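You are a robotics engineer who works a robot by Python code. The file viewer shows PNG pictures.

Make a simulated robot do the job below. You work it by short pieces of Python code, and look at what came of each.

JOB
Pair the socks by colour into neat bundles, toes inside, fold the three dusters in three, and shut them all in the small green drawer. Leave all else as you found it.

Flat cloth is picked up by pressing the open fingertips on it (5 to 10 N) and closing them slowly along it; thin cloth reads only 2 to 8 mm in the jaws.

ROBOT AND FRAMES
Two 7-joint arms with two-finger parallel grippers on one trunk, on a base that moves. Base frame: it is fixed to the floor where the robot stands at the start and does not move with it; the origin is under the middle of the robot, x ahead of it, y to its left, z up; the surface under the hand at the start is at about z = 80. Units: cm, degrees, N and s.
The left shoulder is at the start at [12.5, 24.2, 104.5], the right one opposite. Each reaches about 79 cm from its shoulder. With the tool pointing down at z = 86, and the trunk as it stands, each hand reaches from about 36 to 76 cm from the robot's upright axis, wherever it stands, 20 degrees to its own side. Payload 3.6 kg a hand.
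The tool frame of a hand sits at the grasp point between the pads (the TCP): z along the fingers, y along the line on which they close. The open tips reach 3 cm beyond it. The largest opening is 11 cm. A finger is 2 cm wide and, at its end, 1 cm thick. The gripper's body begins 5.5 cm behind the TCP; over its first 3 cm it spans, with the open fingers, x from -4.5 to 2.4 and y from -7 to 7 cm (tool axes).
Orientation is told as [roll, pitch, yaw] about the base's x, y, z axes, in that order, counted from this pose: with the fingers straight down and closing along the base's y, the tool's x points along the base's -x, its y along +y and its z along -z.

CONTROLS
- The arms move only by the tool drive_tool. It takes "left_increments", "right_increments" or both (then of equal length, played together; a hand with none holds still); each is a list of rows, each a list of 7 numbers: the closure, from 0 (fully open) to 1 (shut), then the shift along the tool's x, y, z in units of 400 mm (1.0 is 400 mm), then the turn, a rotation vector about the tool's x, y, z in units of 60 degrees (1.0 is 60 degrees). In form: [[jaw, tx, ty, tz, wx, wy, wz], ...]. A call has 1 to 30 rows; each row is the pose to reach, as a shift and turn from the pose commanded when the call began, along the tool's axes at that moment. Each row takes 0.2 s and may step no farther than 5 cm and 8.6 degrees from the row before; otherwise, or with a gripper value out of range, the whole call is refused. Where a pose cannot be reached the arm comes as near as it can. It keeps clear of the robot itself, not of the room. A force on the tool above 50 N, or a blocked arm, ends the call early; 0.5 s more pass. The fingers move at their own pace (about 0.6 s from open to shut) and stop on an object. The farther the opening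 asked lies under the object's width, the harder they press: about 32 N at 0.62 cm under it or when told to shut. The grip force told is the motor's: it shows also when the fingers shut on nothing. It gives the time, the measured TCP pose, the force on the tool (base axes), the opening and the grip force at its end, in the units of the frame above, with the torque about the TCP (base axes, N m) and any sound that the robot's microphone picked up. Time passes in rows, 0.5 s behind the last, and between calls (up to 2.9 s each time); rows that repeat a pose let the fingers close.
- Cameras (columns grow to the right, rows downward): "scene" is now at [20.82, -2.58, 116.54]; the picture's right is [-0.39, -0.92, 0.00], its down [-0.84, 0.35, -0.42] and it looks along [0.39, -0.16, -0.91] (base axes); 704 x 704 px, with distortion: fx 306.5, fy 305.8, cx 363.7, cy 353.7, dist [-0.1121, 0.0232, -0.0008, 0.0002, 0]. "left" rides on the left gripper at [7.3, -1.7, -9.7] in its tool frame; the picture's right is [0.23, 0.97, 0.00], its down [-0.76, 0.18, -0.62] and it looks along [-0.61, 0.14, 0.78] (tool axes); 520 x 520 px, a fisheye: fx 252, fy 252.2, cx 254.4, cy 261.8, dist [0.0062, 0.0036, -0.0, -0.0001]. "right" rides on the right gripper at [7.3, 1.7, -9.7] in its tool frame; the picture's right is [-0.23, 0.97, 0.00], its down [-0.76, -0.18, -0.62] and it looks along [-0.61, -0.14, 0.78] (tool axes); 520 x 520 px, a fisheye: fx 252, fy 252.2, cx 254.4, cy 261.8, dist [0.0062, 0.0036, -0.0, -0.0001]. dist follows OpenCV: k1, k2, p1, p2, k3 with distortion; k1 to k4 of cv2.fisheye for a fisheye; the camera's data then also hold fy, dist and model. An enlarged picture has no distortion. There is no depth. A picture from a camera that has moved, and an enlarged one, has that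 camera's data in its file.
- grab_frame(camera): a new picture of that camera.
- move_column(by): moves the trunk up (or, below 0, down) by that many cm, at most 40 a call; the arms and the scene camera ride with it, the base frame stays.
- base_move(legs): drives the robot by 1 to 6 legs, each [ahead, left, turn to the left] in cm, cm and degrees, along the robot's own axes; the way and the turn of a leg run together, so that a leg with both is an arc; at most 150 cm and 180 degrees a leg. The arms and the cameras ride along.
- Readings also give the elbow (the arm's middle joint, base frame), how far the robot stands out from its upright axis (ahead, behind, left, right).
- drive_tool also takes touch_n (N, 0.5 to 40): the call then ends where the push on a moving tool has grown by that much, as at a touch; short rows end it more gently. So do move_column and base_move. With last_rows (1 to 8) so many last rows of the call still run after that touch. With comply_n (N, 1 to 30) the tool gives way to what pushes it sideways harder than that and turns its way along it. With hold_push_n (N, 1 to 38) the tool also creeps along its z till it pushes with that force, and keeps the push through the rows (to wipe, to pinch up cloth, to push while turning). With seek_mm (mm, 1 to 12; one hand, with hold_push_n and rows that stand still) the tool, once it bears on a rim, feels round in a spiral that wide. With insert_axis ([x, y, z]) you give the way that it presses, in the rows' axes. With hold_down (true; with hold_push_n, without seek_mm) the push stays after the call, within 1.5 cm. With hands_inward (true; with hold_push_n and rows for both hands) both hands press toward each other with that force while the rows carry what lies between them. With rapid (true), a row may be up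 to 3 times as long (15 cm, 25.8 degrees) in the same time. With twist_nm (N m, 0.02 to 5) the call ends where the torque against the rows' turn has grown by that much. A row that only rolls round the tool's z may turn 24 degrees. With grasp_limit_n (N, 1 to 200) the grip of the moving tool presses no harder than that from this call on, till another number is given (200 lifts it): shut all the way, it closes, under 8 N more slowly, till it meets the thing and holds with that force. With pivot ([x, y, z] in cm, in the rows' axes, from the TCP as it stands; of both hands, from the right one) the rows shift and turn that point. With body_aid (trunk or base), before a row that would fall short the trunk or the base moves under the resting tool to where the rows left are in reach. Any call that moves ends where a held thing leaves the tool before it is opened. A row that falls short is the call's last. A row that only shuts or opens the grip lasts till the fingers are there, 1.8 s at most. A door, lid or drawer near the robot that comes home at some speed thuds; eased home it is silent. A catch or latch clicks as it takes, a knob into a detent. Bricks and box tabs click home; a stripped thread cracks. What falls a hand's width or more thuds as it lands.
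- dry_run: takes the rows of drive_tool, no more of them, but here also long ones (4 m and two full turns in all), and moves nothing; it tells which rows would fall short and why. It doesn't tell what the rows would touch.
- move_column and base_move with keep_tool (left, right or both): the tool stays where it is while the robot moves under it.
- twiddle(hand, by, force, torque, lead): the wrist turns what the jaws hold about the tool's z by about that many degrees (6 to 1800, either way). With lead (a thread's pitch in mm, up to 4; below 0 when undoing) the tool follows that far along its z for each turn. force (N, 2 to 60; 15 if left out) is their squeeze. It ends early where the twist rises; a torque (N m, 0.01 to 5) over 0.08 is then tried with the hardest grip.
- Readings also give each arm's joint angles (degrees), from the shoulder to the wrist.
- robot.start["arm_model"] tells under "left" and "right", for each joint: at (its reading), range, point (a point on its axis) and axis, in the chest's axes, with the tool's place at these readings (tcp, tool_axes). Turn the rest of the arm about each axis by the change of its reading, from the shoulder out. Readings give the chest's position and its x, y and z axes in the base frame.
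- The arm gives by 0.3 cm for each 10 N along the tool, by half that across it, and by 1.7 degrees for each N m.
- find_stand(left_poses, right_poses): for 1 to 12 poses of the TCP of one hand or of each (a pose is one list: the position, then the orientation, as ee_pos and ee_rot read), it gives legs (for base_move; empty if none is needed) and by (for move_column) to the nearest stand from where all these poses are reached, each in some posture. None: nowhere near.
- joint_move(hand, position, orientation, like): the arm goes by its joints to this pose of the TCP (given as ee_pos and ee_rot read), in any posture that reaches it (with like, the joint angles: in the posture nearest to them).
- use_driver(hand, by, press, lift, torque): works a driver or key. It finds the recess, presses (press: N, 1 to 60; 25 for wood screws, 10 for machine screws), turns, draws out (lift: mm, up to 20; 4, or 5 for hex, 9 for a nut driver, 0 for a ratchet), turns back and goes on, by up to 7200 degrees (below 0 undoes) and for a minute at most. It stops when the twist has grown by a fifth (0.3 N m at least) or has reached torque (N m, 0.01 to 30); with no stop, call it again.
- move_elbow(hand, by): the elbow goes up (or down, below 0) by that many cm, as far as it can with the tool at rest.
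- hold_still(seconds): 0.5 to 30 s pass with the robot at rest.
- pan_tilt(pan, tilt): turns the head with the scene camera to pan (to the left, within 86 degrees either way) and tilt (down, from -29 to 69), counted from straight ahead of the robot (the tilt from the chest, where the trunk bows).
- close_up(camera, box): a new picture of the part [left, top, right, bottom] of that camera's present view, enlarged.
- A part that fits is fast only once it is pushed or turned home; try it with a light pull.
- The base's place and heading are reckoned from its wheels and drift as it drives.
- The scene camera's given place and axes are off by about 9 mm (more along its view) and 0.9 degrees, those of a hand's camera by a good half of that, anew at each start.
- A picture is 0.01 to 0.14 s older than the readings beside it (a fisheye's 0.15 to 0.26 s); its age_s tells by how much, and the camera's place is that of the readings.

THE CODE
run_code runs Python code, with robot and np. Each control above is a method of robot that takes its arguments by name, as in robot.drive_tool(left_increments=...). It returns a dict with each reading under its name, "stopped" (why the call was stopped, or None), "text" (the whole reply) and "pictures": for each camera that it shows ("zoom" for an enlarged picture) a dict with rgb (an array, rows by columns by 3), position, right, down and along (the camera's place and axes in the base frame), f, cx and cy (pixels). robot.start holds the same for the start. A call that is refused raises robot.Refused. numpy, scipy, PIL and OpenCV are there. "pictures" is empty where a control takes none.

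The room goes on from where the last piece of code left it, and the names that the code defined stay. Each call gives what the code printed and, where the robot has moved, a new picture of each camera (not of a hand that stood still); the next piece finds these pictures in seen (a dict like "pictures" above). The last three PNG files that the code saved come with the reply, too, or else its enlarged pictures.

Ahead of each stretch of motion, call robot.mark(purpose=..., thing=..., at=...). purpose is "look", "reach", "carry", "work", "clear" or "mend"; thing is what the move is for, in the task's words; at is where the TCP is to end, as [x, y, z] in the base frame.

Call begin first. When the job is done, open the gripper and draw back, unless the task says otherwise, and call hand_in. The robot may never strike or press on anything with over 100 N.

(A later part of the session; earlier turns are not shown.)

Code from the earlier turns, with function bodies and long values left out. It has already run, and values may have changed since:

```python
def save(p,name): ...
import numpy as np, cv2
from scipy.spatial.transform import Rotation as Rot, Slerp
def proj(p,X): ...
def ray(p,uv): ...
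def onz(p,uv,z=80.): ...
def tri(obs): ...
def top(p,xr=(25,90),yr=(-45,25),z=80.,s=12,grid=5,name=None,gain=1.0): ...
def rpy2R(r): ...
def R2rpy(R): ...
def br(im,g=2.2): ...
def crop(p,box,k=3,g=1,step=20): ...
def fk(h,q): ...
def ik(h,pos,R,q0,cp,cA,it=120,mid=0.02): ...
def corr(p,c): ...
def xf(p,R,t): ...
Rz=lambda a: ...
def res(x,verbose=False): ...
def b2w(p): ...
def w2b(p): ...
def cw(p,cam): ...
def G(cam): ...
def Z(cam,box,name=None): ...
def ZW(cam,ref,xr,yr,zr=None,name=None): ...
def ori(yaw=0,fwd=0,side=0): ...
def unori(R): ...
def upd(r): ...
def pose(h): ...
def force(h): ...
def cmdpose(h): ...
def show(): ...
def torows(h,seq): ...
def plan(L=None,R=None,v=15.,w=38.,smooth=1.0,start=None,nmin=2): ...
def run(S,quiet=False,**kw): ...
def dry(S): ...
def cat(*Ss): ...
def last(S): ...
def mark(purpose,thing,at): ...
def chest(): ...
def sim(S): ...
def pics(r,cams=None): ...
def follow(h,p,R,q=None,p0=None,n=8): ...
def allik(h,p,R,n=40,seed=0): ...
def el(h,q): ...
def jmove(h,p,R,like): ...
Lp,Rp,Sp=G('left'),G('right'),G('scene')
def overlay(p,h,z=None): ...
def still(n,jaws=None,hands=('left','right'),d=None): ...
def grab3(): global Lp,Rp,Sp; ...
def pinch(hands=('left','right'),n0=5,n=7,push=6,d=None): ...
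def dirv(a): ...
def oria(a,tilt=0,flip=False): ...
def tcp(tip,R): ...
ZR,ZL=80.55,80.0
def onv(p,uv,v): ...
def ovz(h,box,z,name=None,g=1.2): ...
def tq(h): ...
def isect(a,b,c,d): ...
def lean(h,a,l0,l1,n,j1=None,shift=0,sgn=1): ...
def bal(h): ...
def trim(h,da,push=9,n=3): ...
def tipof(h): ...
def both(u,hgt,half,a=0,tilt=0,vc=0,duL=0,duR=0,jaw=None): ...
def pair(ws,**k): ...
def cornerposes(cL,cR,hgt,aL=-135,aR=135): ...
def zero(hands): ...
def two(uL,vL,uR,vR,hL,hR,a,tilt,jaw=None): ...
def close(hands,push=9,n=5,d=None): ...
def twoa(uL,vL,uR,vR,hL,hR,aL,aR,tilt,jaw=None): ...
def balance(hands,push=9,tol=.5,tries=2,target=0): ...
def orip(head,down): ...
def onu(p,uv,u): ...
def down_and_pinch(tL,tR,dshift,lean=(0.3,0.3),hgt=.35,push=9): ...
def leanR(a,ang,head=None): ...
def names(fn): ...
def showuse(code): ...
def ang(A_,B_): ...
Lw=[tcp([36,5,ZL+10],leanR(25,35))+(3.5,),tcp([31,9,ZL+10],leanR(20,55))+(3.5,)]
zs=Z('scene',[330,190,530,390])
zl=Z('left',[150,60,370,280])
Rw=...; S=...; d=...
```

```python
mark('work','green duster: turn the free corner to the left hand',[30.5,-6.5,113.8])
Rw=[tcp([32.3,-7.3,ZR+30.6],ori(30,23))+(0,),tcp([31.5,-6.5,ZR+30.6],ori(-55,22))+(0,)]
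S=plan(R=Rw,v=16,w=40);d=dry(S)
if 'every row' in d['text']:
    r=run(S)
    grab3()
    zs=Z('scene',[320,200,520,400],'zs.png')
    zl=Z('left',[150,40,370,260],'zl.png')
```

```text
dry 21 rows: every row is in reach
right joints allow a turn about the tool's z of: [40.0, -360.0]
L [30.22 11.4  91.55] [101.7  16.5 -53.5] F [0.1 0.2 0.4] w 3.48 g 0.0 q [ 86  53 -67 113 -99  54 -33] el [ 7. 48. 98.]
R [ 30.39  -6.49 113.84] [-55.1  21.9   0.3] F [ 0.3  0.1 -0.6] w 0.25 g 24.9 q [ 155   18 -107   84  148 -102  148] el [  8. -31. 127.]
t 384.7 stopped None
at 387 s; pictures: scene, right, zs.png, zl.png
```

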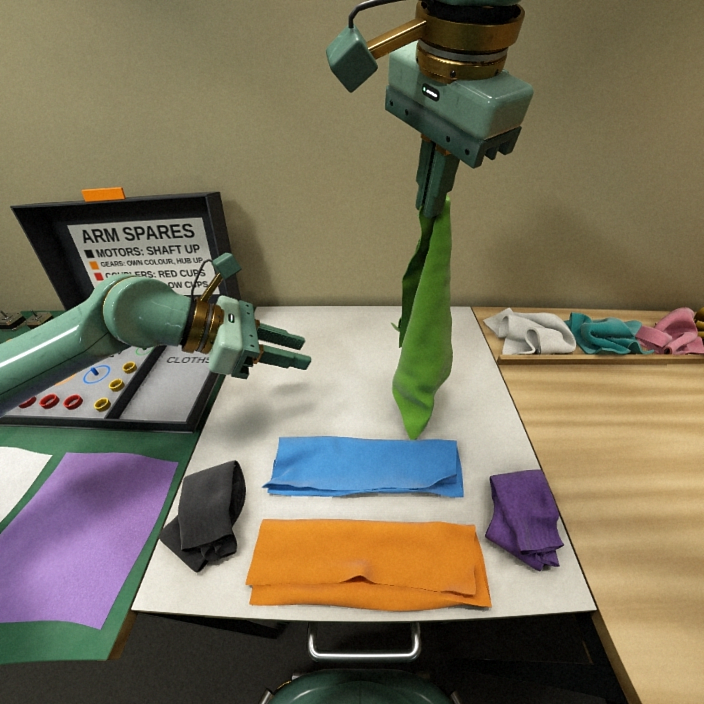

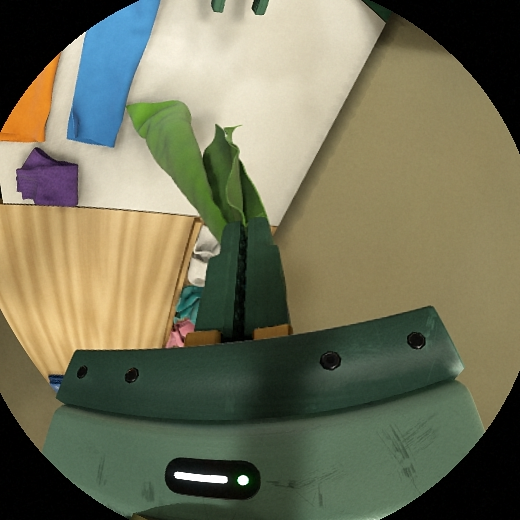

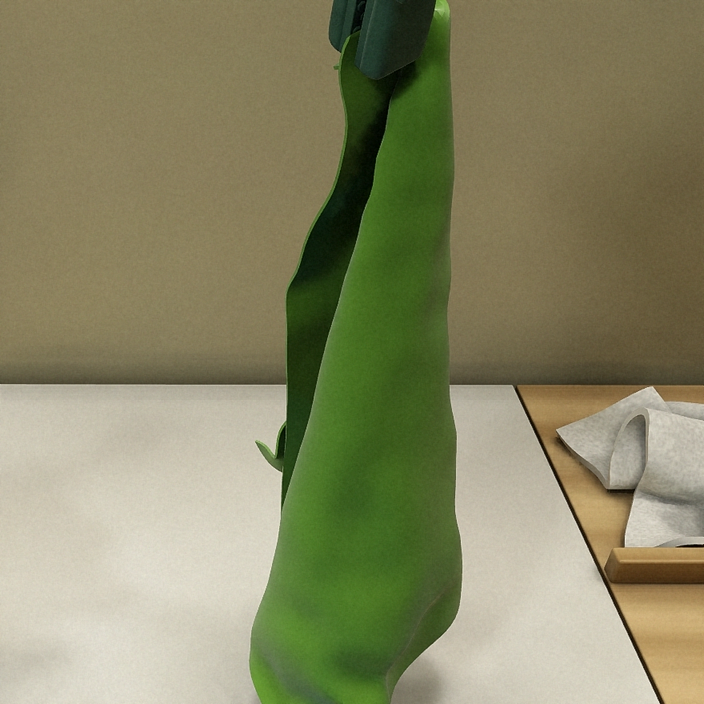

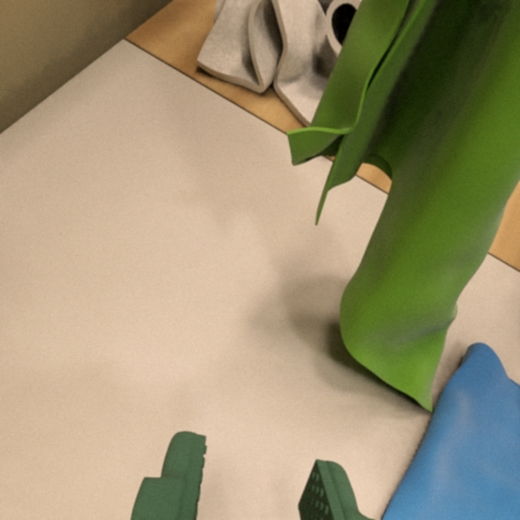

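```python
zs=Z('scene',[375,305,425,355],'zs.png')
zl=Z('left',[245,70,335,160],'zl.png')
zr=Z('right',[190,105,270,185],'zr.png')
```

```text
at 387 s; pictures: zs.png, zl.png, zr.png
```

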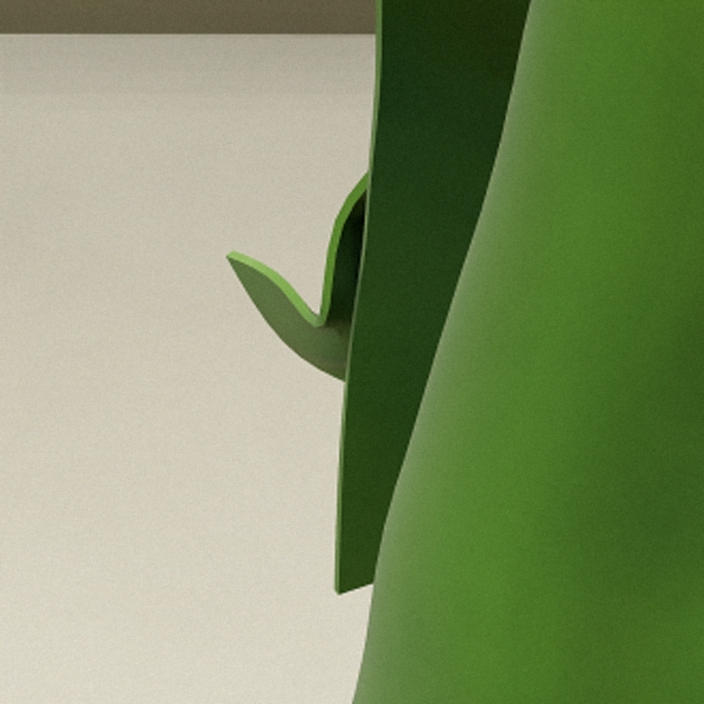

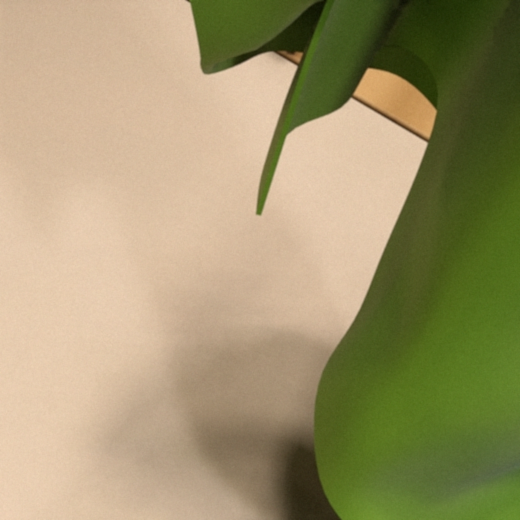

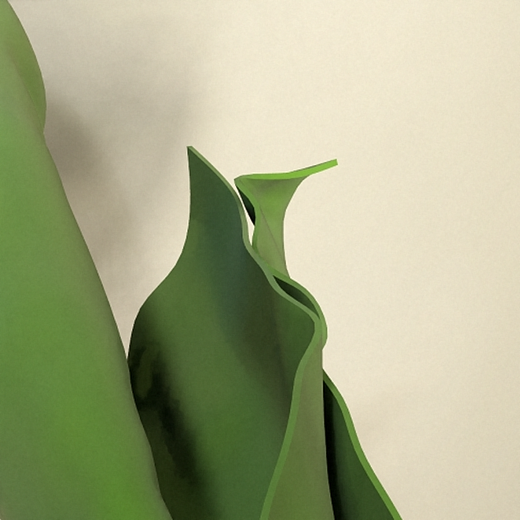

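```python
zl2=Z('left',[150,40,370,260])
print('D',tri([(zs,(337,592)),(zl,(259,214)),(zr,(190,147))]))
print('D s-l',tri([(zs,(337,592)),(zl,(259,214))]),'s-r',tri([(zs,(337,592)),(zr,(190,147))]),'l-r',tri([(zl,(259,214)),(zr,(190,147))]))
print('B',tri([(zs,(228,255)),(zl2,(288,133)),(zr,(336,162))]))
print('B bend',tri([(zs,(320,322)),(zl2,(350,130)),(zr,(237,179))]))
print('D bottom edge',tri([(zl,(288,135)),(zr,(185,243))]),tri([(zl,(350,97)),(zr,(140,305))]))
print(zl['position'],zr['position'],zs['position'])
```

```text
D (array([34.55, -5.27, 88.32]), [0.38, 0.14, 0.42])
D s-l (array([34.77, -5.68, 88.13]), [0.02, 0.02]) s-r (array([34.4 , -5.24, 88.42]), [0.39, 0.39]) l-r (array([34.46, -4.81, 88.66]), [0.14, 0.14])
B (array([36.71, -3.88, 91.86]), [0.37, 0.19, 0.41])
B bend (array([34.44, -4.76, 92.57]), [0.34, 0.18, 0.39])
D bottom edge (array([34.81, -6.78, 89.06]), [0.13, 0.13]) (array([34.07, -8.43, 89.31]), [0.15, 0.15])
[ 30.89  15.65 102.77] [ 24.36   0.91 121.79] [ -2.59   0.15 121.03]
at 387 s; pictures: 637_zoom.png
```

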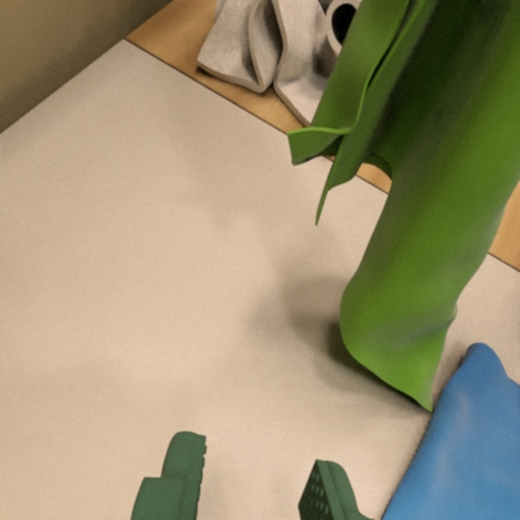

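```python
for q_ in [(250,300),(275,338),(305,362),(345,380)]:
    print(q_,[ (np.round(tri([(zs,q_),(zl2,k_)])[0],1),tri([(zs,q_),(zl2,k_)])[1][0]) for k_ in [(290,150),(292,165),(305,161),(320,153)]])
for k_ in [(305,178),(290,200),(284,225),(285,255)]:
    print(k_,tri([(zr,k_),(zl2,(292,165))]))
# right arm range for the D option
def sideR(yaw,lean_in,tilt=0): # right hand: fingers lean toward +v
    return Rot.from_euler('y',-tilt,degrees=True).as_matrix()@Rot.from_euler('x',lean_in,degrees=True).as_matrix()@ori(yaw)
print(np.round(sideR(-90,30)[:,2],2))
for yw,li in [(-80,0),(-80,25),(-90,35),(-110,35),(-70,30)]:
    Rw=[tcp([36,-11,ZR+26],sideR(yw,li,15))+(0,),tcp([24,-11,ZR+9.5],sideR(yw,li,0))+(0,),tcp([31,-11,ZR+1.5],sideR(yw,li,0))+(0,)]
    S=plan(R=Rw,v=16,w=42);print(yw,li);d=dry(S);sim(S)
```

```text
(250, 300) [(array([36.8, -4.6, 91.1]), 0.01), (array([36.6, -4.5, 90.9]), 0.24), (array([36.1, -4.4, 91.3]), 0.23), (array([35.5, -4.4, 91.8]), 0.17)]
(275, 338) [(array([36.8, -5. , 90.7]), 0.19), (array([36.7, -4.9, 90.5]), 0.07), (array([36.1, -4.8, 90.9]), 0.07), (array([35.5, -4.7, 91.5]), 0.01)]
(305, 362) [(array([36.9, -5.4, 90.4]), 0.27), (array([36.7, -5.3, 90.2]), 0.01), (array([36.2, -5.2, 90.6]), 0.01), (array([35.6, -5.1, 91.2]), 0.07)]
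(345, 380) [(array([37. , -5.9, 90. ]), 0.31), (array([36.9, -5.8, 89.8]), 0.04), (array([36.3, -5.7, 90.3]), 0.04), (array([35.7, -5.7, 90.9]), 0.1)]
(305, 178) (array([36.41, -4.17, 90.86]), [0.01, 0.01])
(290, 200) (array([36.49, -4.79, 90.45]), [0.11, 0.11])
(284, 225) (array([36.67, -5.42, 90.07]), [0.11, 0.11])
(285, 255) (array([36.97, -6.14, 89.68]), [0.0, 0.0])
[ 0.    0.5  -0.87]
-80 0
dry 15 rows: every row is in reach
right max err 0.02 q [ 129.   22. -122.   92.  134.  -79.  162.] elbow [ 15. -33. 114.]
-80 25
dry 16 rows: every row is in reach
right max err 0.02 q [ 120.   39. -113.   96.  134.  -65.  144.] elbow [ 12. -41. 109.]
-90 35
dry 18 rows: every row is in reach
right max err 0.02 q [ 116.   44. -111.   96.  139.  -59.  142.] elbow [ 11. -43. 107.]
-110 35
dry 20 rows: every row is in reach
right max err 0.02 q [ 122.   42. -119.   96.  144.  -54.  157.] elbow [ 11. -43. 109.]
-70 30
dry 16 rows: every row is in reach
right max err 0.02 q [ 115.   42. -108.   96.  134.  -64.  131.] elbow [ 12. -43. 107.]
at 387 s; pictures: scene
```

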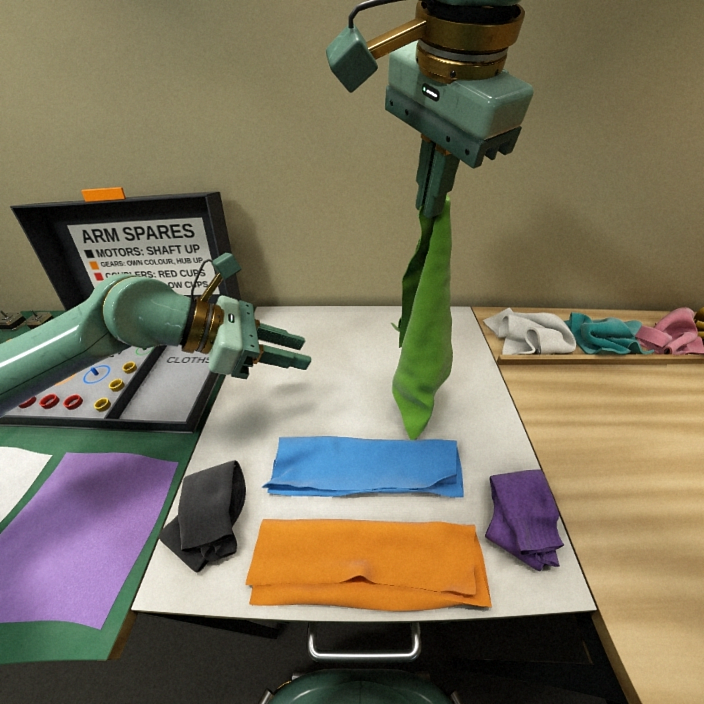

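```python
RD=leanR(12,74);tipD=np.array([34.6,-7.2,88.75])
pre=tipD-RD[:,2]*5.0
mark('reach','green duster: hanging corner',list(pre-3*RD[:,2]))
S=plan(L=[tcp(pre-RD[:,2]*3+np.array([0,0,.2]),leanR(13,72))+(2.4,),tcp(pre,RD)+(2.2,)],v=12);d=dry(S);sim(S)
if 'every row' in d['text']:
    r=run(S)
    zl=Z('left',[200,100,330,230],'zl.png');zs=Z('scene',[355,305,425,375],'zs.png')
```

```text
dry 7 rows: every row is in reach
left max err 0.02 q [ 76.  34. -62.  98. -86.  41. -51.] elbow [11. 40. 92.]
left joints allow a turn about the tool's z of: [120.0, -330.0]
L [32.93  0.24 90.96] [ 93.2  11.4 -73.6] F [0.4 0.2 0.6] w 2.27 g 0.1 q [ 76  34 -62  99 -87  42 -50] el [11. 40. 91.]
R [ 30.39  -6.5  113.85] [-55.   21.9   0.1] F [ 0.6  0.1 -0.6] w 0.25 g 25.7 q [ 155   18 -107   84  148 -102  148] el [  8. -31. 127.]
t 389.1 stopped None
at 389 s; pictures: scene, left, zl.png, zs.png
```

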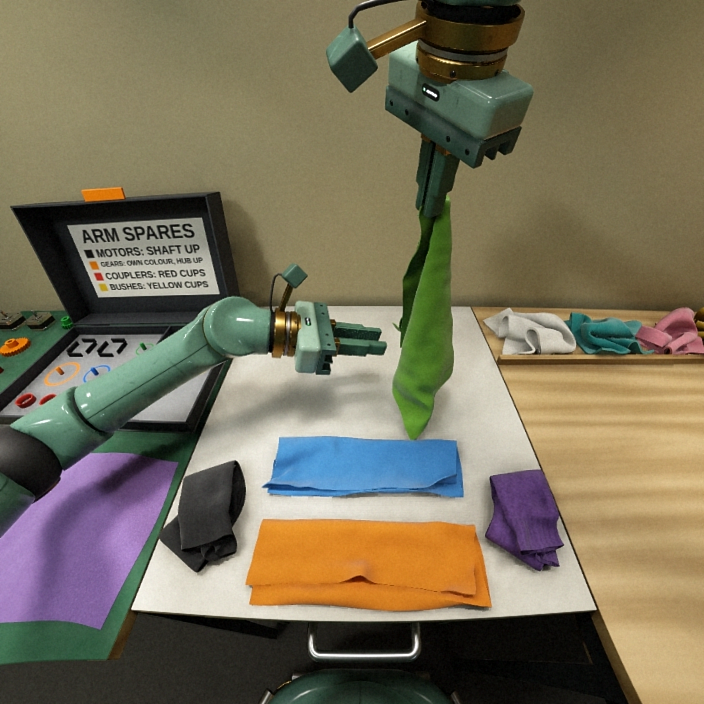

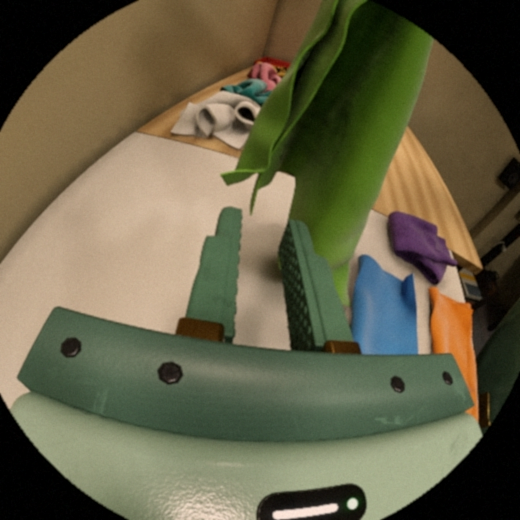

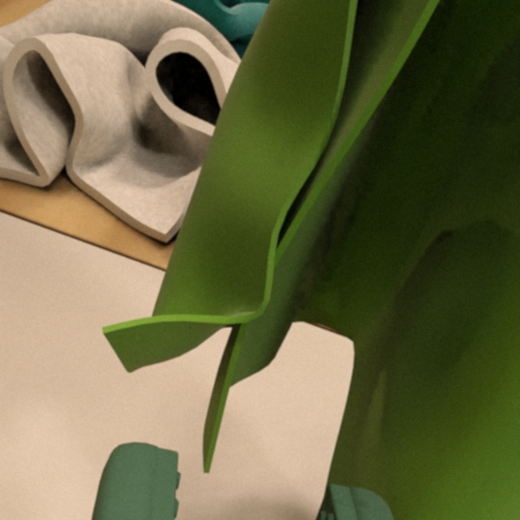

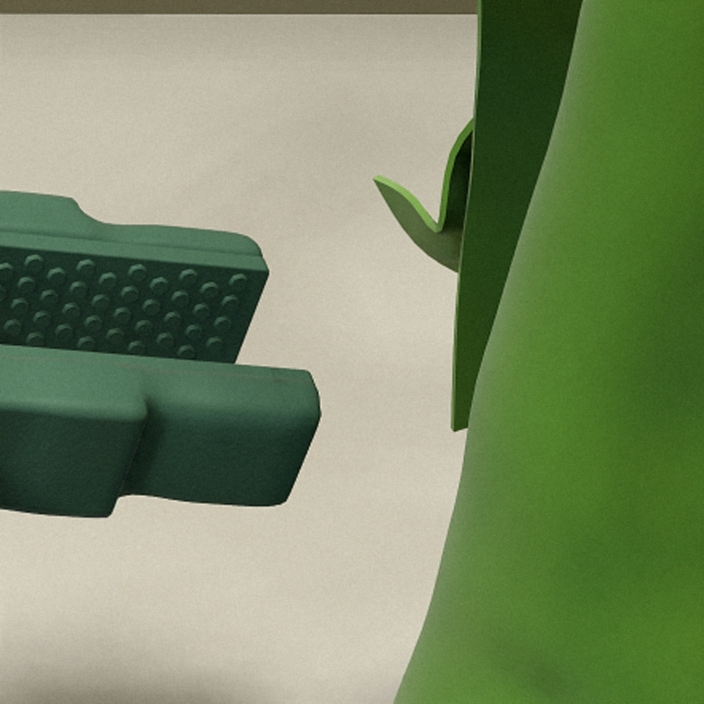

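```python
Dp,e_=tri([(zs,(453,430)),(zl,(207,471))]);print(Dp,e_)
Bp,e_=tri([(zs,(375,178)),(zl,(104,329))]);print(Bp,e_)
Fp,e_=tri([(zs,(268,271)),(zl,(178,453))]);print('far finger top inner corner',Fp,e_)
p,R=pose('left');print('model',p+R@np.array([1,-1.13,3]))
print('D rel finger corner (tool axes)',R.T@(Dp-Fp),'B',R.T@(Bp-Fp))
```

```text
[34.81 -5.77 87.86] [0.26, 0.26]
[37.15 -4.51 91.33] [0.14, 0.14]
far finger top inner corner [35.09 -2.64 90.96] [0.23, 0.23]
model [34.68 -2.62 91.09]
D rel finger corner (tool axes) [-2.15  0.92  3.75] B [ 0.97 -1.63  2.06]
at 389 s; pictures: none, as the robot has not moved
```

```python
p,R=cmdpose('left')
q_=p+R@np.array([-0.3,0,5.4])
mark('reach','green duster: take the hanging corner',list(q_))
S0=plan(L=[(q_,R,2.1)],v=7)
S1={'left':[(q_,R,1.0),(q_,R,0),(q_,R,0)]}
r=run(cat(S0,S1))
zl=Z('left',[190,130,330,270],'zl.png');zs=Z('scene',[355,305,425,375],'zs.png')
```

```text
left joints allow a turn about the tool's z of: [120.0, -220.0]
L [33.99 -4.68 89.24] [ 93.3  11.3 -73.6] F [0.4 0.1 0.6] w 0.2 g 31.9 q [ 76  26 -65  92 -90  39 -49] el [13. 36. 91.]
R [ 30.38  -6.51 113.85] [-55.   21.9   0.1] F [ 0.4  0.1 -0.7] w 0.25 g 24.9 q [ 155   18 -107   84  148 -102  148] el [  8. -31. 127.]
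t 391.5 stopped None
at 392 s; pictures: scene, left, zl.png, zs.png
```

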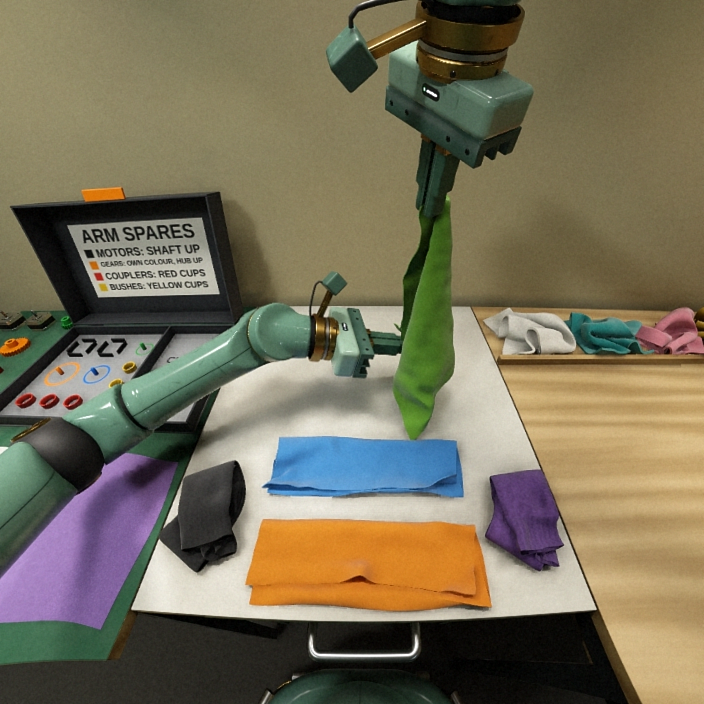

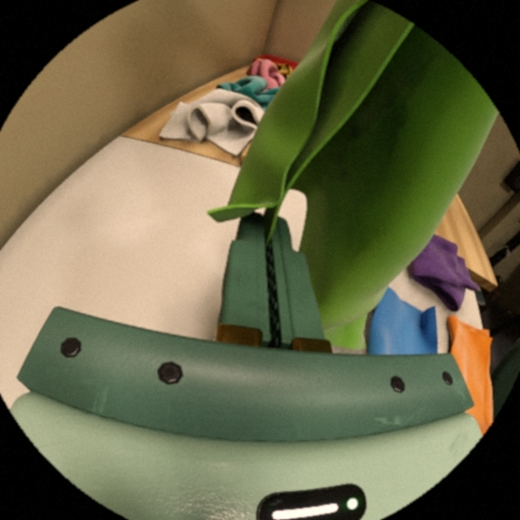

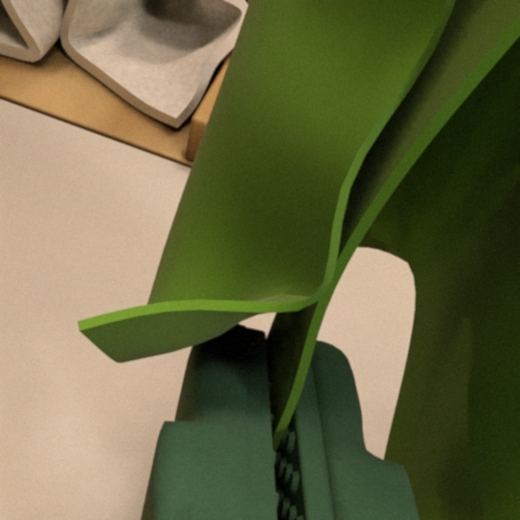

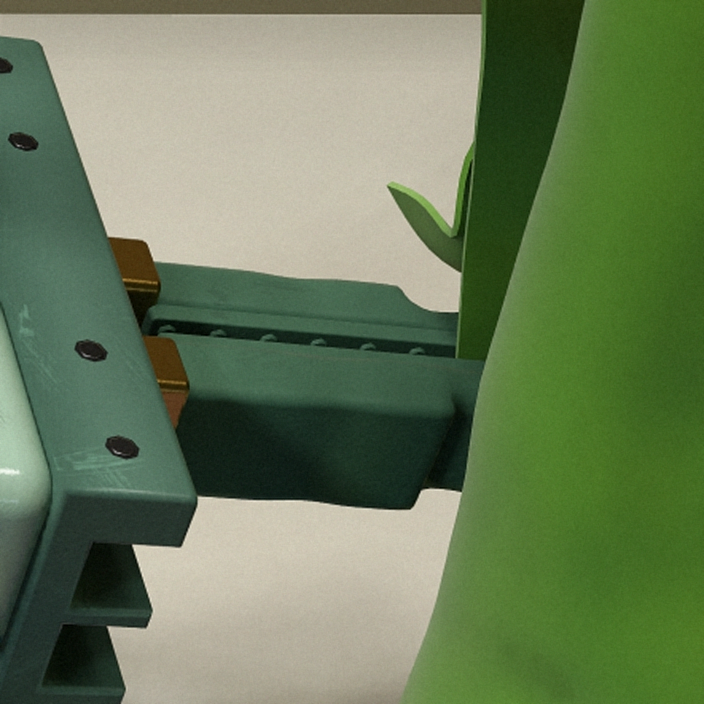

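```python
def TY(t): return Rot.from_euler('y',-t,degrees=True).as_matrix()
def gw(uL,vL,hL,uR,vR,hR,lL,lR,tL,tR,jaw=0,aL=0,yR=-100):
    return (tcp([uL,vL,ZL+hL],TY(tL)@leanR(aL,lL,-90+aL))+(jaw,), tcp([uR,vR,ZR+hR],sideR(yR,lR,tR))+(jaw,))
ws=[]
for s_,th in [(.25,22),(.5,45),(.75,68),(1,90)]:
    uR=31.5+(42-31.5)*s_;vR=-6.5+(-11.3+6.5)*s_;hR=30.6+(27-30.6)*s_
    L_=22.3;du=3*(1-s_)
    vL=vR+L_*np.sin(np.radians(th));hL=hR+.3-L_*np.cos(np.radians(th))
    ws.append(gw(uR+du,vL,hL,uR,vR,hR,74+(18-74)*s_,32*s_,18*s_,22,0,12*(1-s_),-55-45*s_))
S=pair(ws,v=14);d=dry(S);sim(S);print(len(S['left']))
```

```text
dry 14 rows: every row is in reach
left max err 0.02 q [ 131.   23.  -88.   63. -105.  102.  -81.] elbow [ 14.  34. 117.]
right max err 0.03 q [ 137.   32. -103.   71.  149.  -78.  152.] elbow [ 11. -38. 118.]
14
at 392 s; pictures: scene
```

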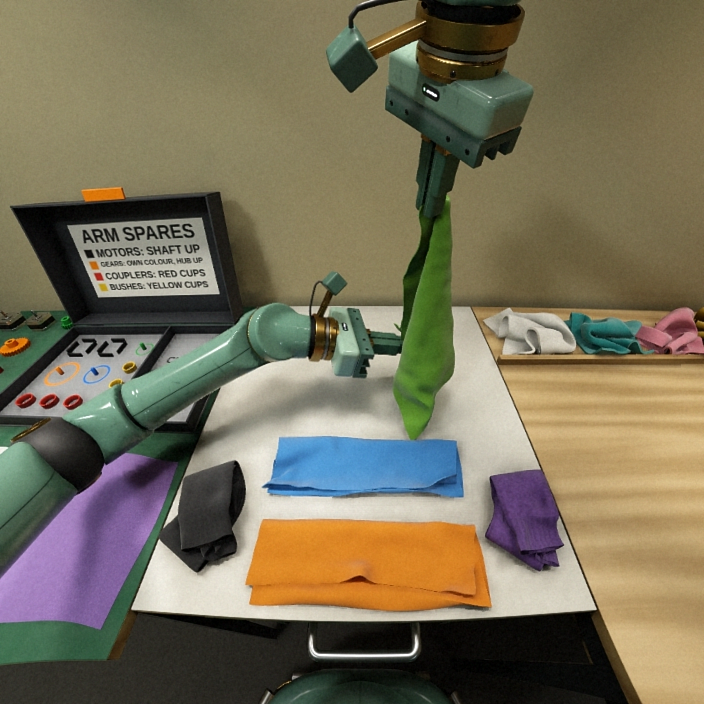

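```python
mark('work','green duster: spread it between the hands',[41,12,109.7])
r=run(S)
grab3()
zs=Z('scene',[250,200,490,440],'zs.png')
```

```text
left joints allow a turn about the tool's z of: [90.0, -260.0] | right joints allow a turn about the tool's z of: [30.0, -360.0]
L [ 41.17  11.81 109.94] [ 84.1  17.2 -18.9] F [ 0.6 -4.5 -0.5] w 0.2 g 32.2 q [ 131   23  -88   64 -105  102  -81] el [ 14.  34. 117.]
R [ 41.09 -12.74 109.96] [-88.1  18.6  34.4] F [0.2 4.6 0.5] w 0.23 g 24.4 q [ 137   32 -103   71  149  -78  152] el [ 11. -38. 118.]
t 394.8 stopped None
at 397 s; pictures: scene, right, left, zs.png
```

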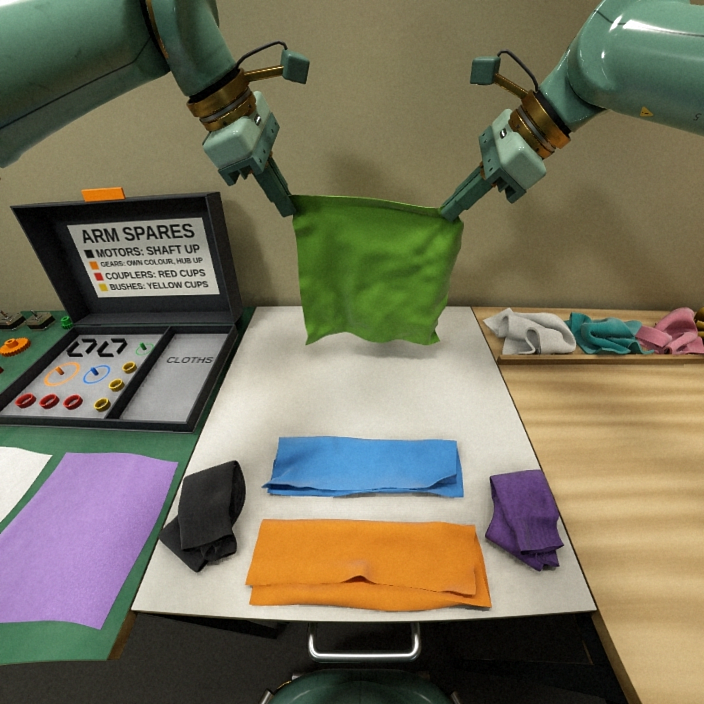

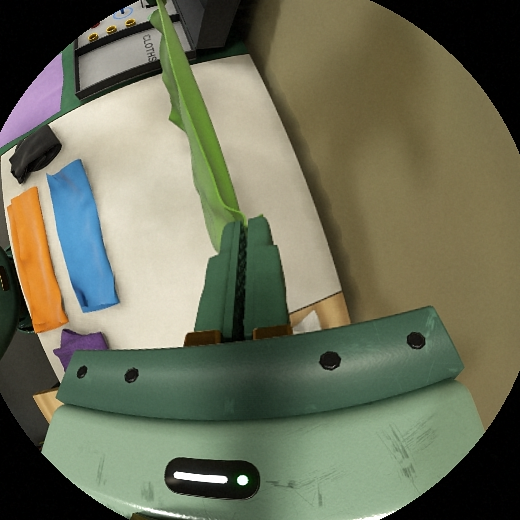

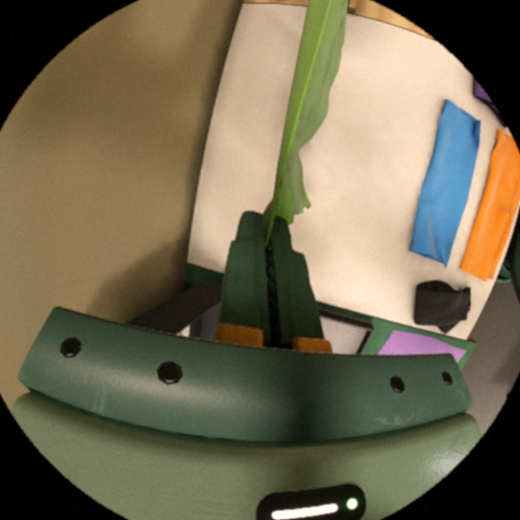

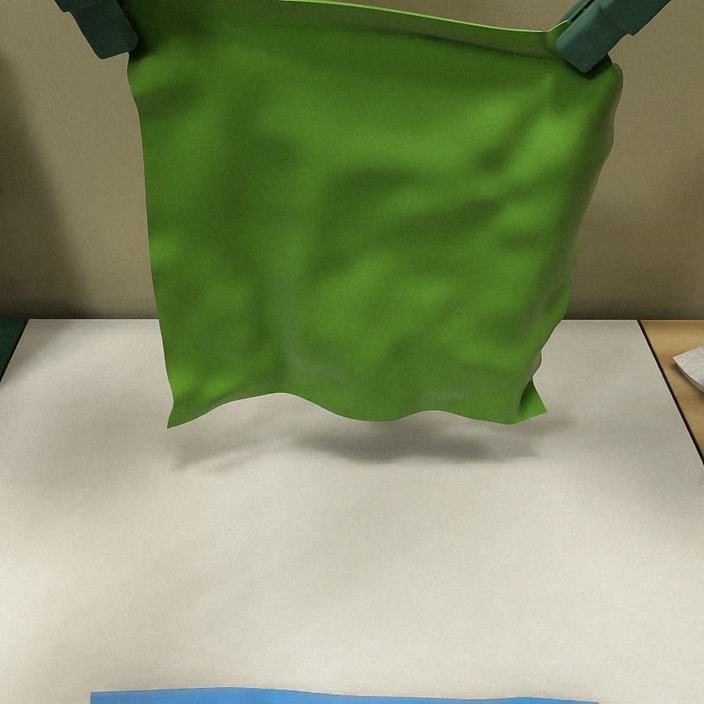

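```python
zl=Z('left',[250,130,350,230],'zl.png');zr=Z('right',[150,80,290,260],'zr.png')
print(tri([(zs,(168,428)),(Lp,(310,207))]))
print(tipof('left'),tipof('right'))
```

```text
(array([39.93, 10.92, 84.29]), [0.1, 0.1])
[ 42.06  10.88 107.23] [ 42.04 -11.13 107.61]
at 397 s; pictures: zl.png, zr.png
```

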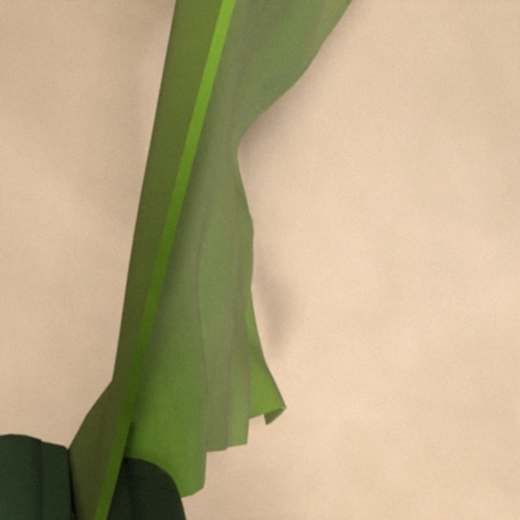

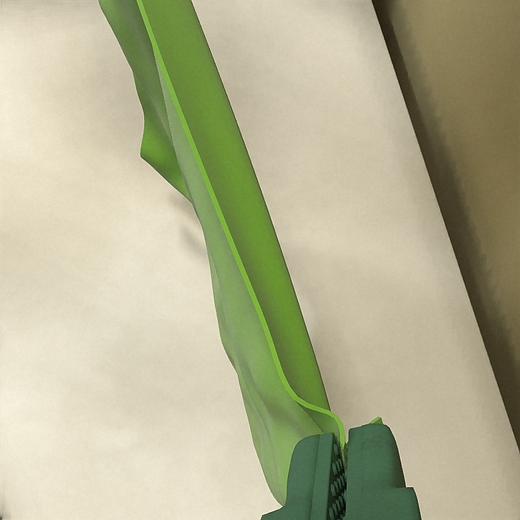

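```python
def g2(u,h,tL,tR,lL=15,lR=32,vL=10.7,vR=-10.9,jaw=0,du=0,dh=0): return gw(u,vL,h+.3,u+du,vR,h+dh,lL,lR,tL,tR,jaw)
ws=[g2(47.5,26,28,28),g2(47,23.3,28,28),g2(40,21.2,22,22),g2(32,16.5,10,12),g2(24.2,9.5,0,0)]
S=pair(ws,v=13);d=dry(S);sim(S);print(len(S['left']))
```

```text
dry 16 rows: every row is in reach
left max err 0.01 q [ 116.   40.  -89.  111. -105.   96.  -48.] elbow [ 12.  43. 109.]
right max err 0.02 q [ 133.   50. -114.  114.  140.  -62.  168.] elbow [  7. -46. 113.]
16
at 397 s; pictures: scene
```

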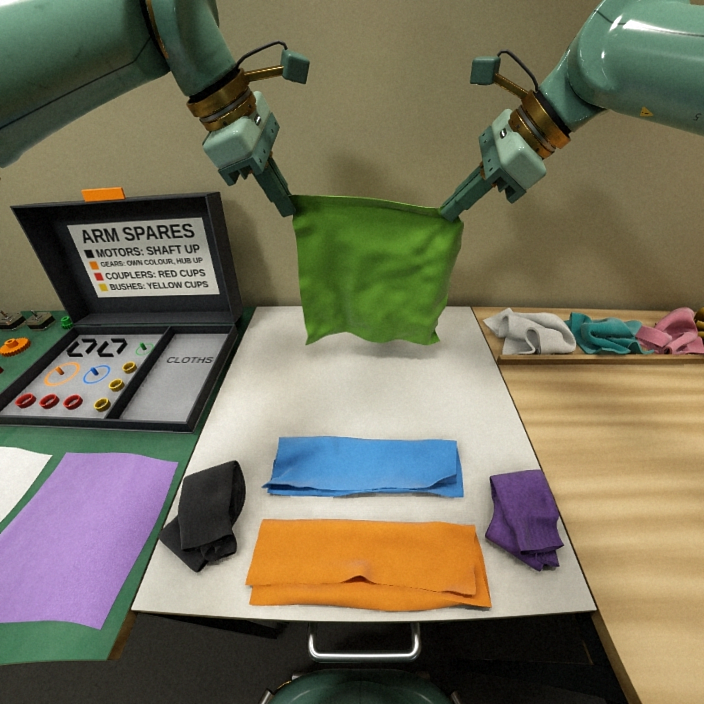

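```python
def g2(u,h,tL,tR,lL=15,lR=32,vL=10.7,vR=-10.9,jaw=0,du=0,dh=0,yR=-100): return gw(u,vL,h+.3,u+du,vR,h+dh,lL,lR,tL,tR,jaw,0,yR)
ws=[g2(47.5,26,28,28),g2(47,23.3,28,28),g2(40,21.2,22,22),g2(32,16.5,10,12,yR=-97),g2(25,9.7,0,0,yR=-93)]
S=pair(ws,v=13);d=dry(S)
if 'every row' in d['text']:
    mark('carry','green duster: lay it out flat',[25,11.5,93])
    r=run(S)
    grab3()
    zs=Z('scene',[250,290,490,530],'zs.png')
    top(zs,(20,50),(-18,18),80.5,s=22,grid=2,name='top.png',gain=1.2)
```

```text
dry 15 rows: every row is in reach
left joints allow a turn about the tool's z of: [120.0, -250.0] | right joints allow a turn about the tool's z of: [30.0, -360.0]
L [24.9  11.42 92.94] [ 90.    0.2 -14.9] F [ 0.1 -2.3 -0.1] w 0.2 g 32.6 q [ 117   40  -89  110 -105   96  -49] el [ 12.  42. 109.]
R [ 24.94 -12.76  92.81] [-92.8   0.3  31.6] F [0.6 2.5 0.3] w 0.25 g 25.3 q [ 131   50 -111  112  140  -65  162] el [  7. -46. 112.]
t 400.5 stopped None
at 401 s; pictures: scene, right, left, zs.png, top.png
```

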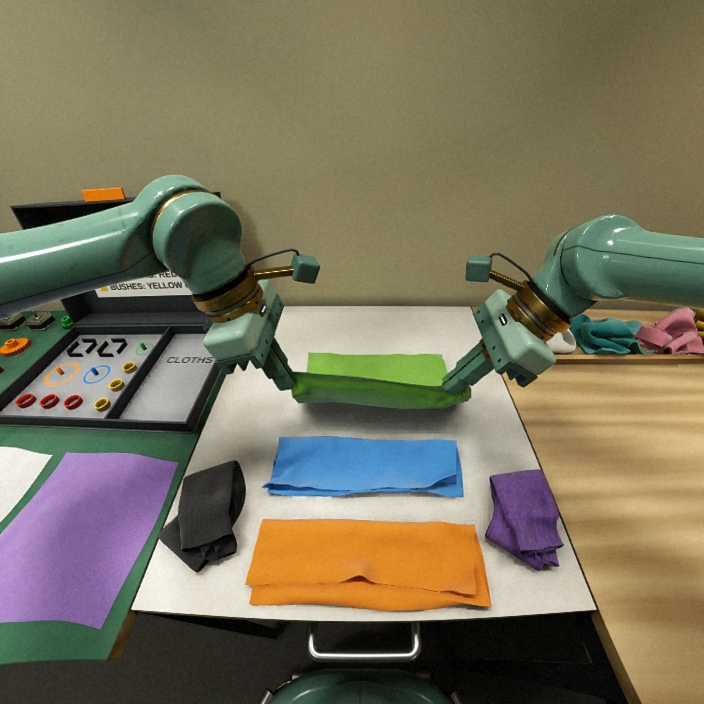

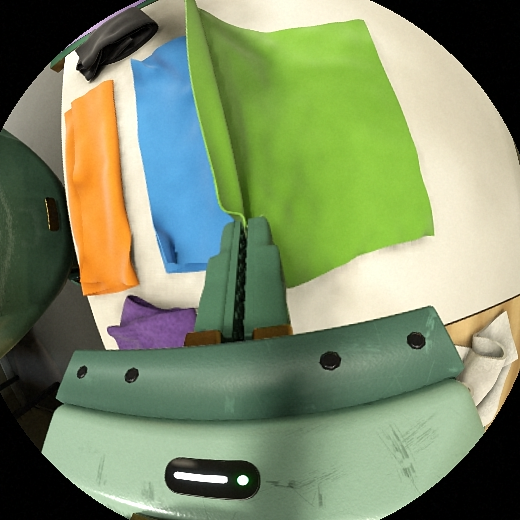

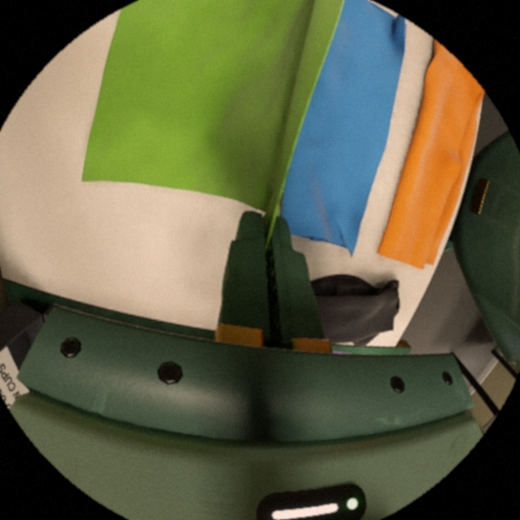

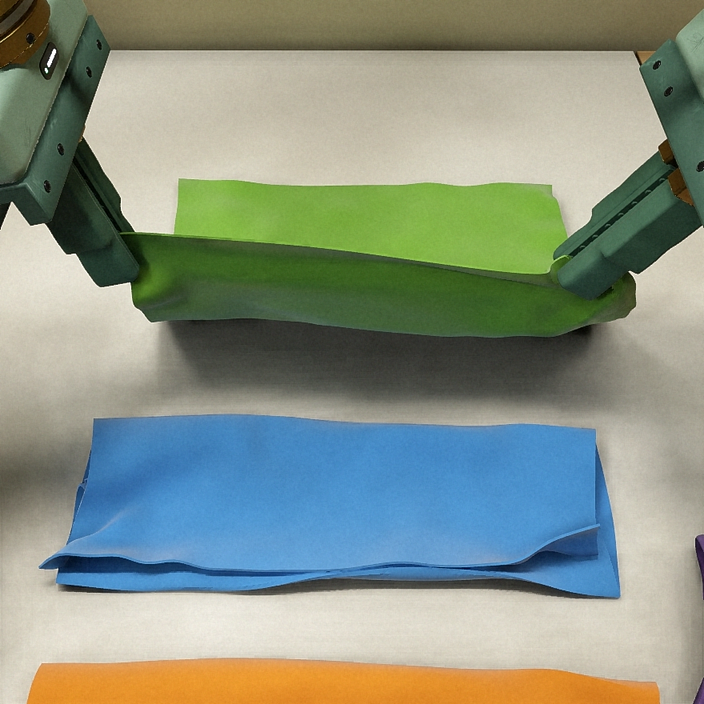

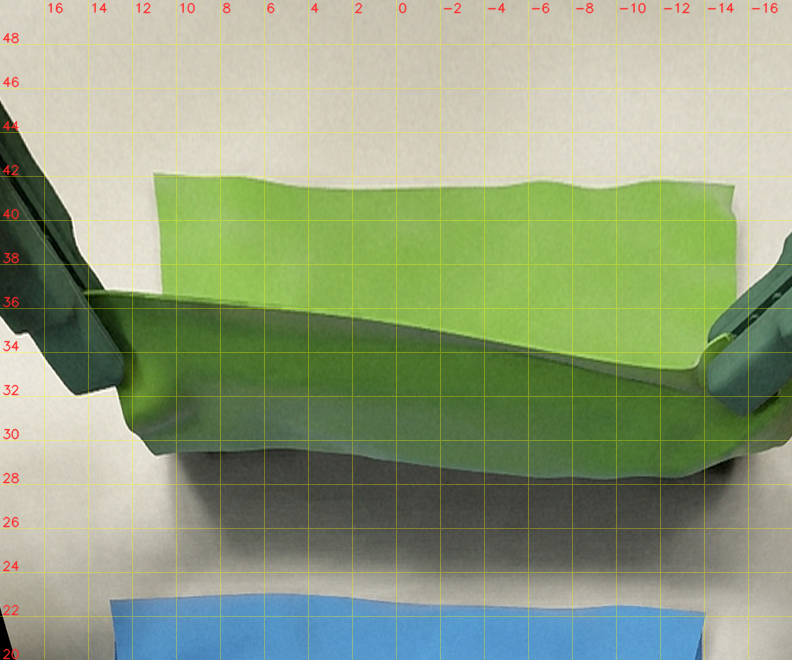

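```python
ws=[g2(24.4,7.0,-4,-2,vL=10.4,vR=-11.1,du=.2,dh=.7,yR=-93),
    g2(26.0,5.0,-12,-6,lL=12,vL=10.2,vR=-11.3,du=.7,dh=.9,yR=-95),
    g2(28.3,3.0,-20,-10,lL=8,vL=10.0,vR=-11.5,du=1.2,dh=.8,yR=-100),
    g2(29.8,1.3,-25,-12,lL=5,vL=9.9,vR=-11.6,du=1.5,dh=.4,yR=-103)]
S=pair(ws,v=7);d=dry(S);sim(S)
if 'every row' in d['text']:
    mark('work','green duster: fold near third away',[31,10,84])
    r=run(S)
    grab3()
    zs=Z('scene',[270,290,490,510],'zs.png')
    top(zs,(20,50),(-20,16),80.8,s=22,grid=2,name='top.png',gain=1.2)
```

```text
dry 11 rows: every row is in reach
left max err 0.01 q [ 111.   16. -104.   64.  -97.  115.  -81.] elbow [ 18.  31. 106.]
right max err 0.02 q [ 117.   37. -113.   84.  155.  -74.  157.] elbow [ 13. -40. 108.]
left joints allow a turn about the tool's z of: [90.0, -260.0] | right joints allow a turn about the tool's z of: [20.0, -360.0]
L [31.09 10.2  84.26] [ 92.1 -24.9  -5.4] F [ 0.2 -0.1  0.3] w 0.2 g 32.0 q [ 111   16 -104   65  -97  115  -81] el [ 18.  31. 106.]
R [ 31.82 -13.24  84.64] [-109.5  -10.5   32.4] F [ 0.4  0.2 -0.1] w 0.25 g 24.5 q [ 118   37 -114   84  156  -74  157] el [ 13. -40. 108.]
t 403.3 stopped None
at 403 s; pictures: scene, right, left, zs.png, top.png
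```

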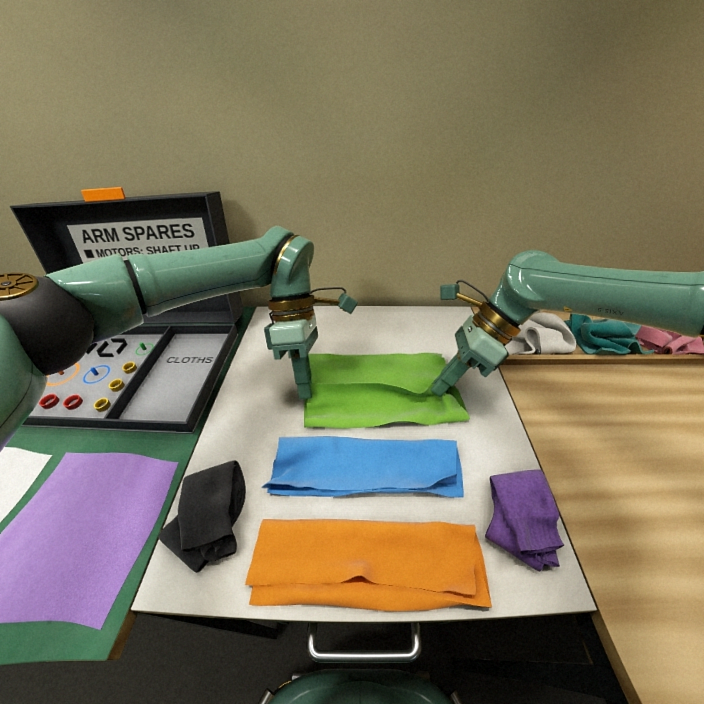

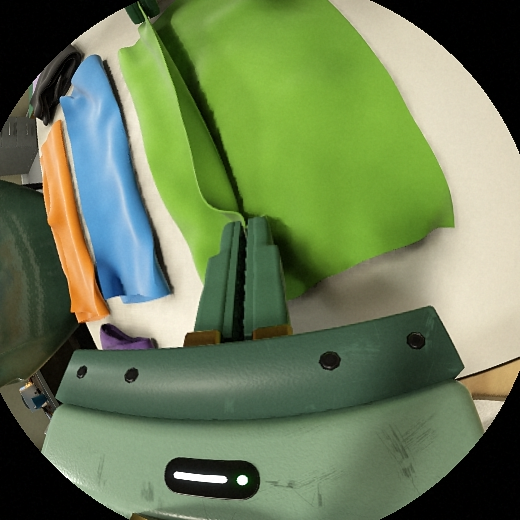

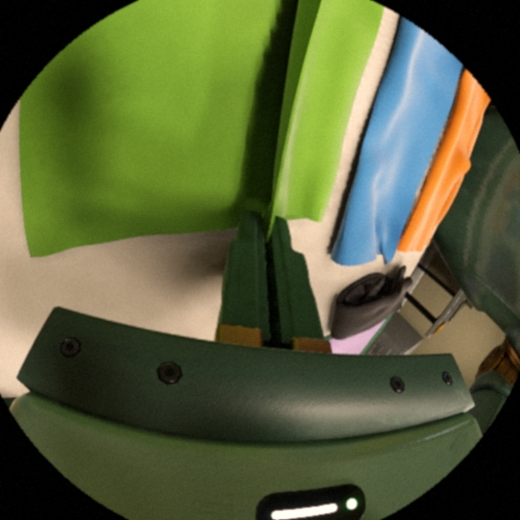

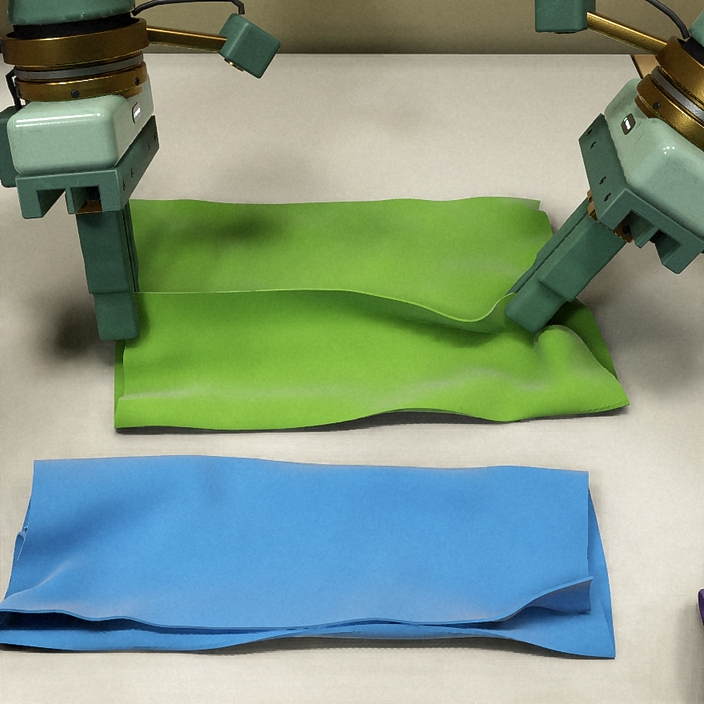

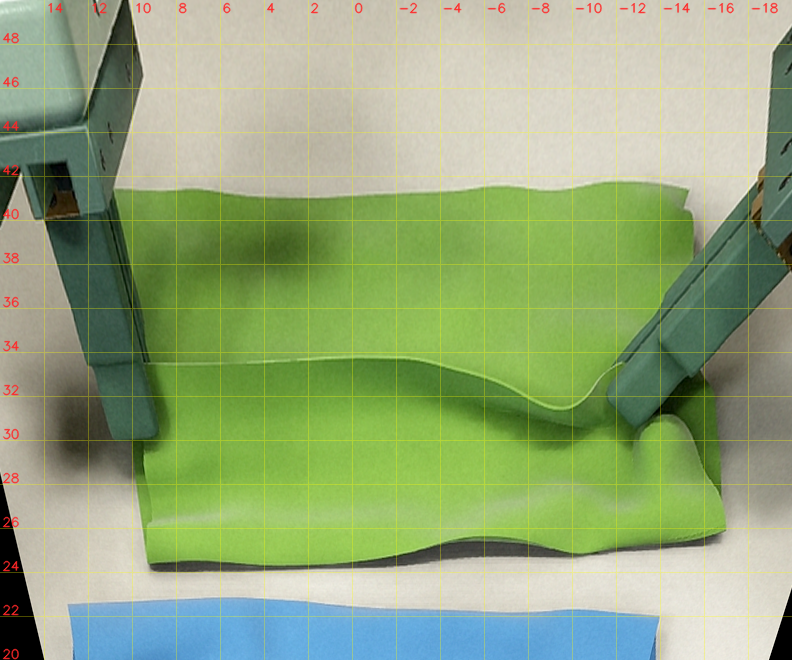

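```python
w0=gw(29.9,9.9,1.55,31.3,-11.7,1.6,5,32,-24,-12,1.7,0,-103)
S0=pair([w0],v=1,nmin=3)
ws=[gw(32.2,9.9,1.15,32.4,-13.3,1.4,3,28,-14,-8,1.7,0,-103),
    gw(34.0,9.9,1.3,33.4,-15.0,1.5,0,24,-6,-4,1.9,0,-100),
    gw(36.5,9.5,4.5,36.5,-15.0,4.5,0,10,0,0,3.0,0,-94),
    gw(38.5,9.0,5.0,38.5,-13.5,5.0,0,0,0,0,3.1,0,-90)]
S1=pair(ws,v=6,start=last(S0));S=cat(S0,S1);d=dry(S);sim(S)
S2=pair([gw(38.8,10,0,39,-14.4,0,0,0,0,0,0,0,-90),gw(33,10,6,33,-14.4,6,0,0,10,10,0,0,-90),gw(27,10,1.3,27,-14.4,1.3,0,0,20,20,0,0,-90),gw(23,10,1.3,23,-14.4,1.3,0,0,5,5,0,0,-90)],v=25,start=last(S))
S3=cat(S,S2);print(len(S3['left']));d=dry(S3);sim(S3)
```

```text
dry 15 rows: every row is in reach
left max err 0.03 q [ 117.   13. -103.   64. -108.  102.  -72.] elbow [ 18.  29. 109.]
right max err 0.02 q [ 127.   18. -121.   69.  144.  -90.  159.] elbow [ 16. -31. 114.]
24
dry 24 rows: right hand would fall short: row 21, 22 (row 21: joint 3, 7 at its end (1 is at the shoulder); short by 3.0 cm and 1.0 degrees; another posture of the arm reaches the last pose; with body_aid the robot looks for a place from which the rows are in reach)
left max err 0.03 q [ 116.   30. -102.  115. -120.   95.  -34.] elbow [ 15.  38. 108.]
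right max err 2.11 q [ 151.   20. -145.  118.  129.  -50.  170.] elbow [ 10. -33. 123.]
at 403 s; pictures: scene
```

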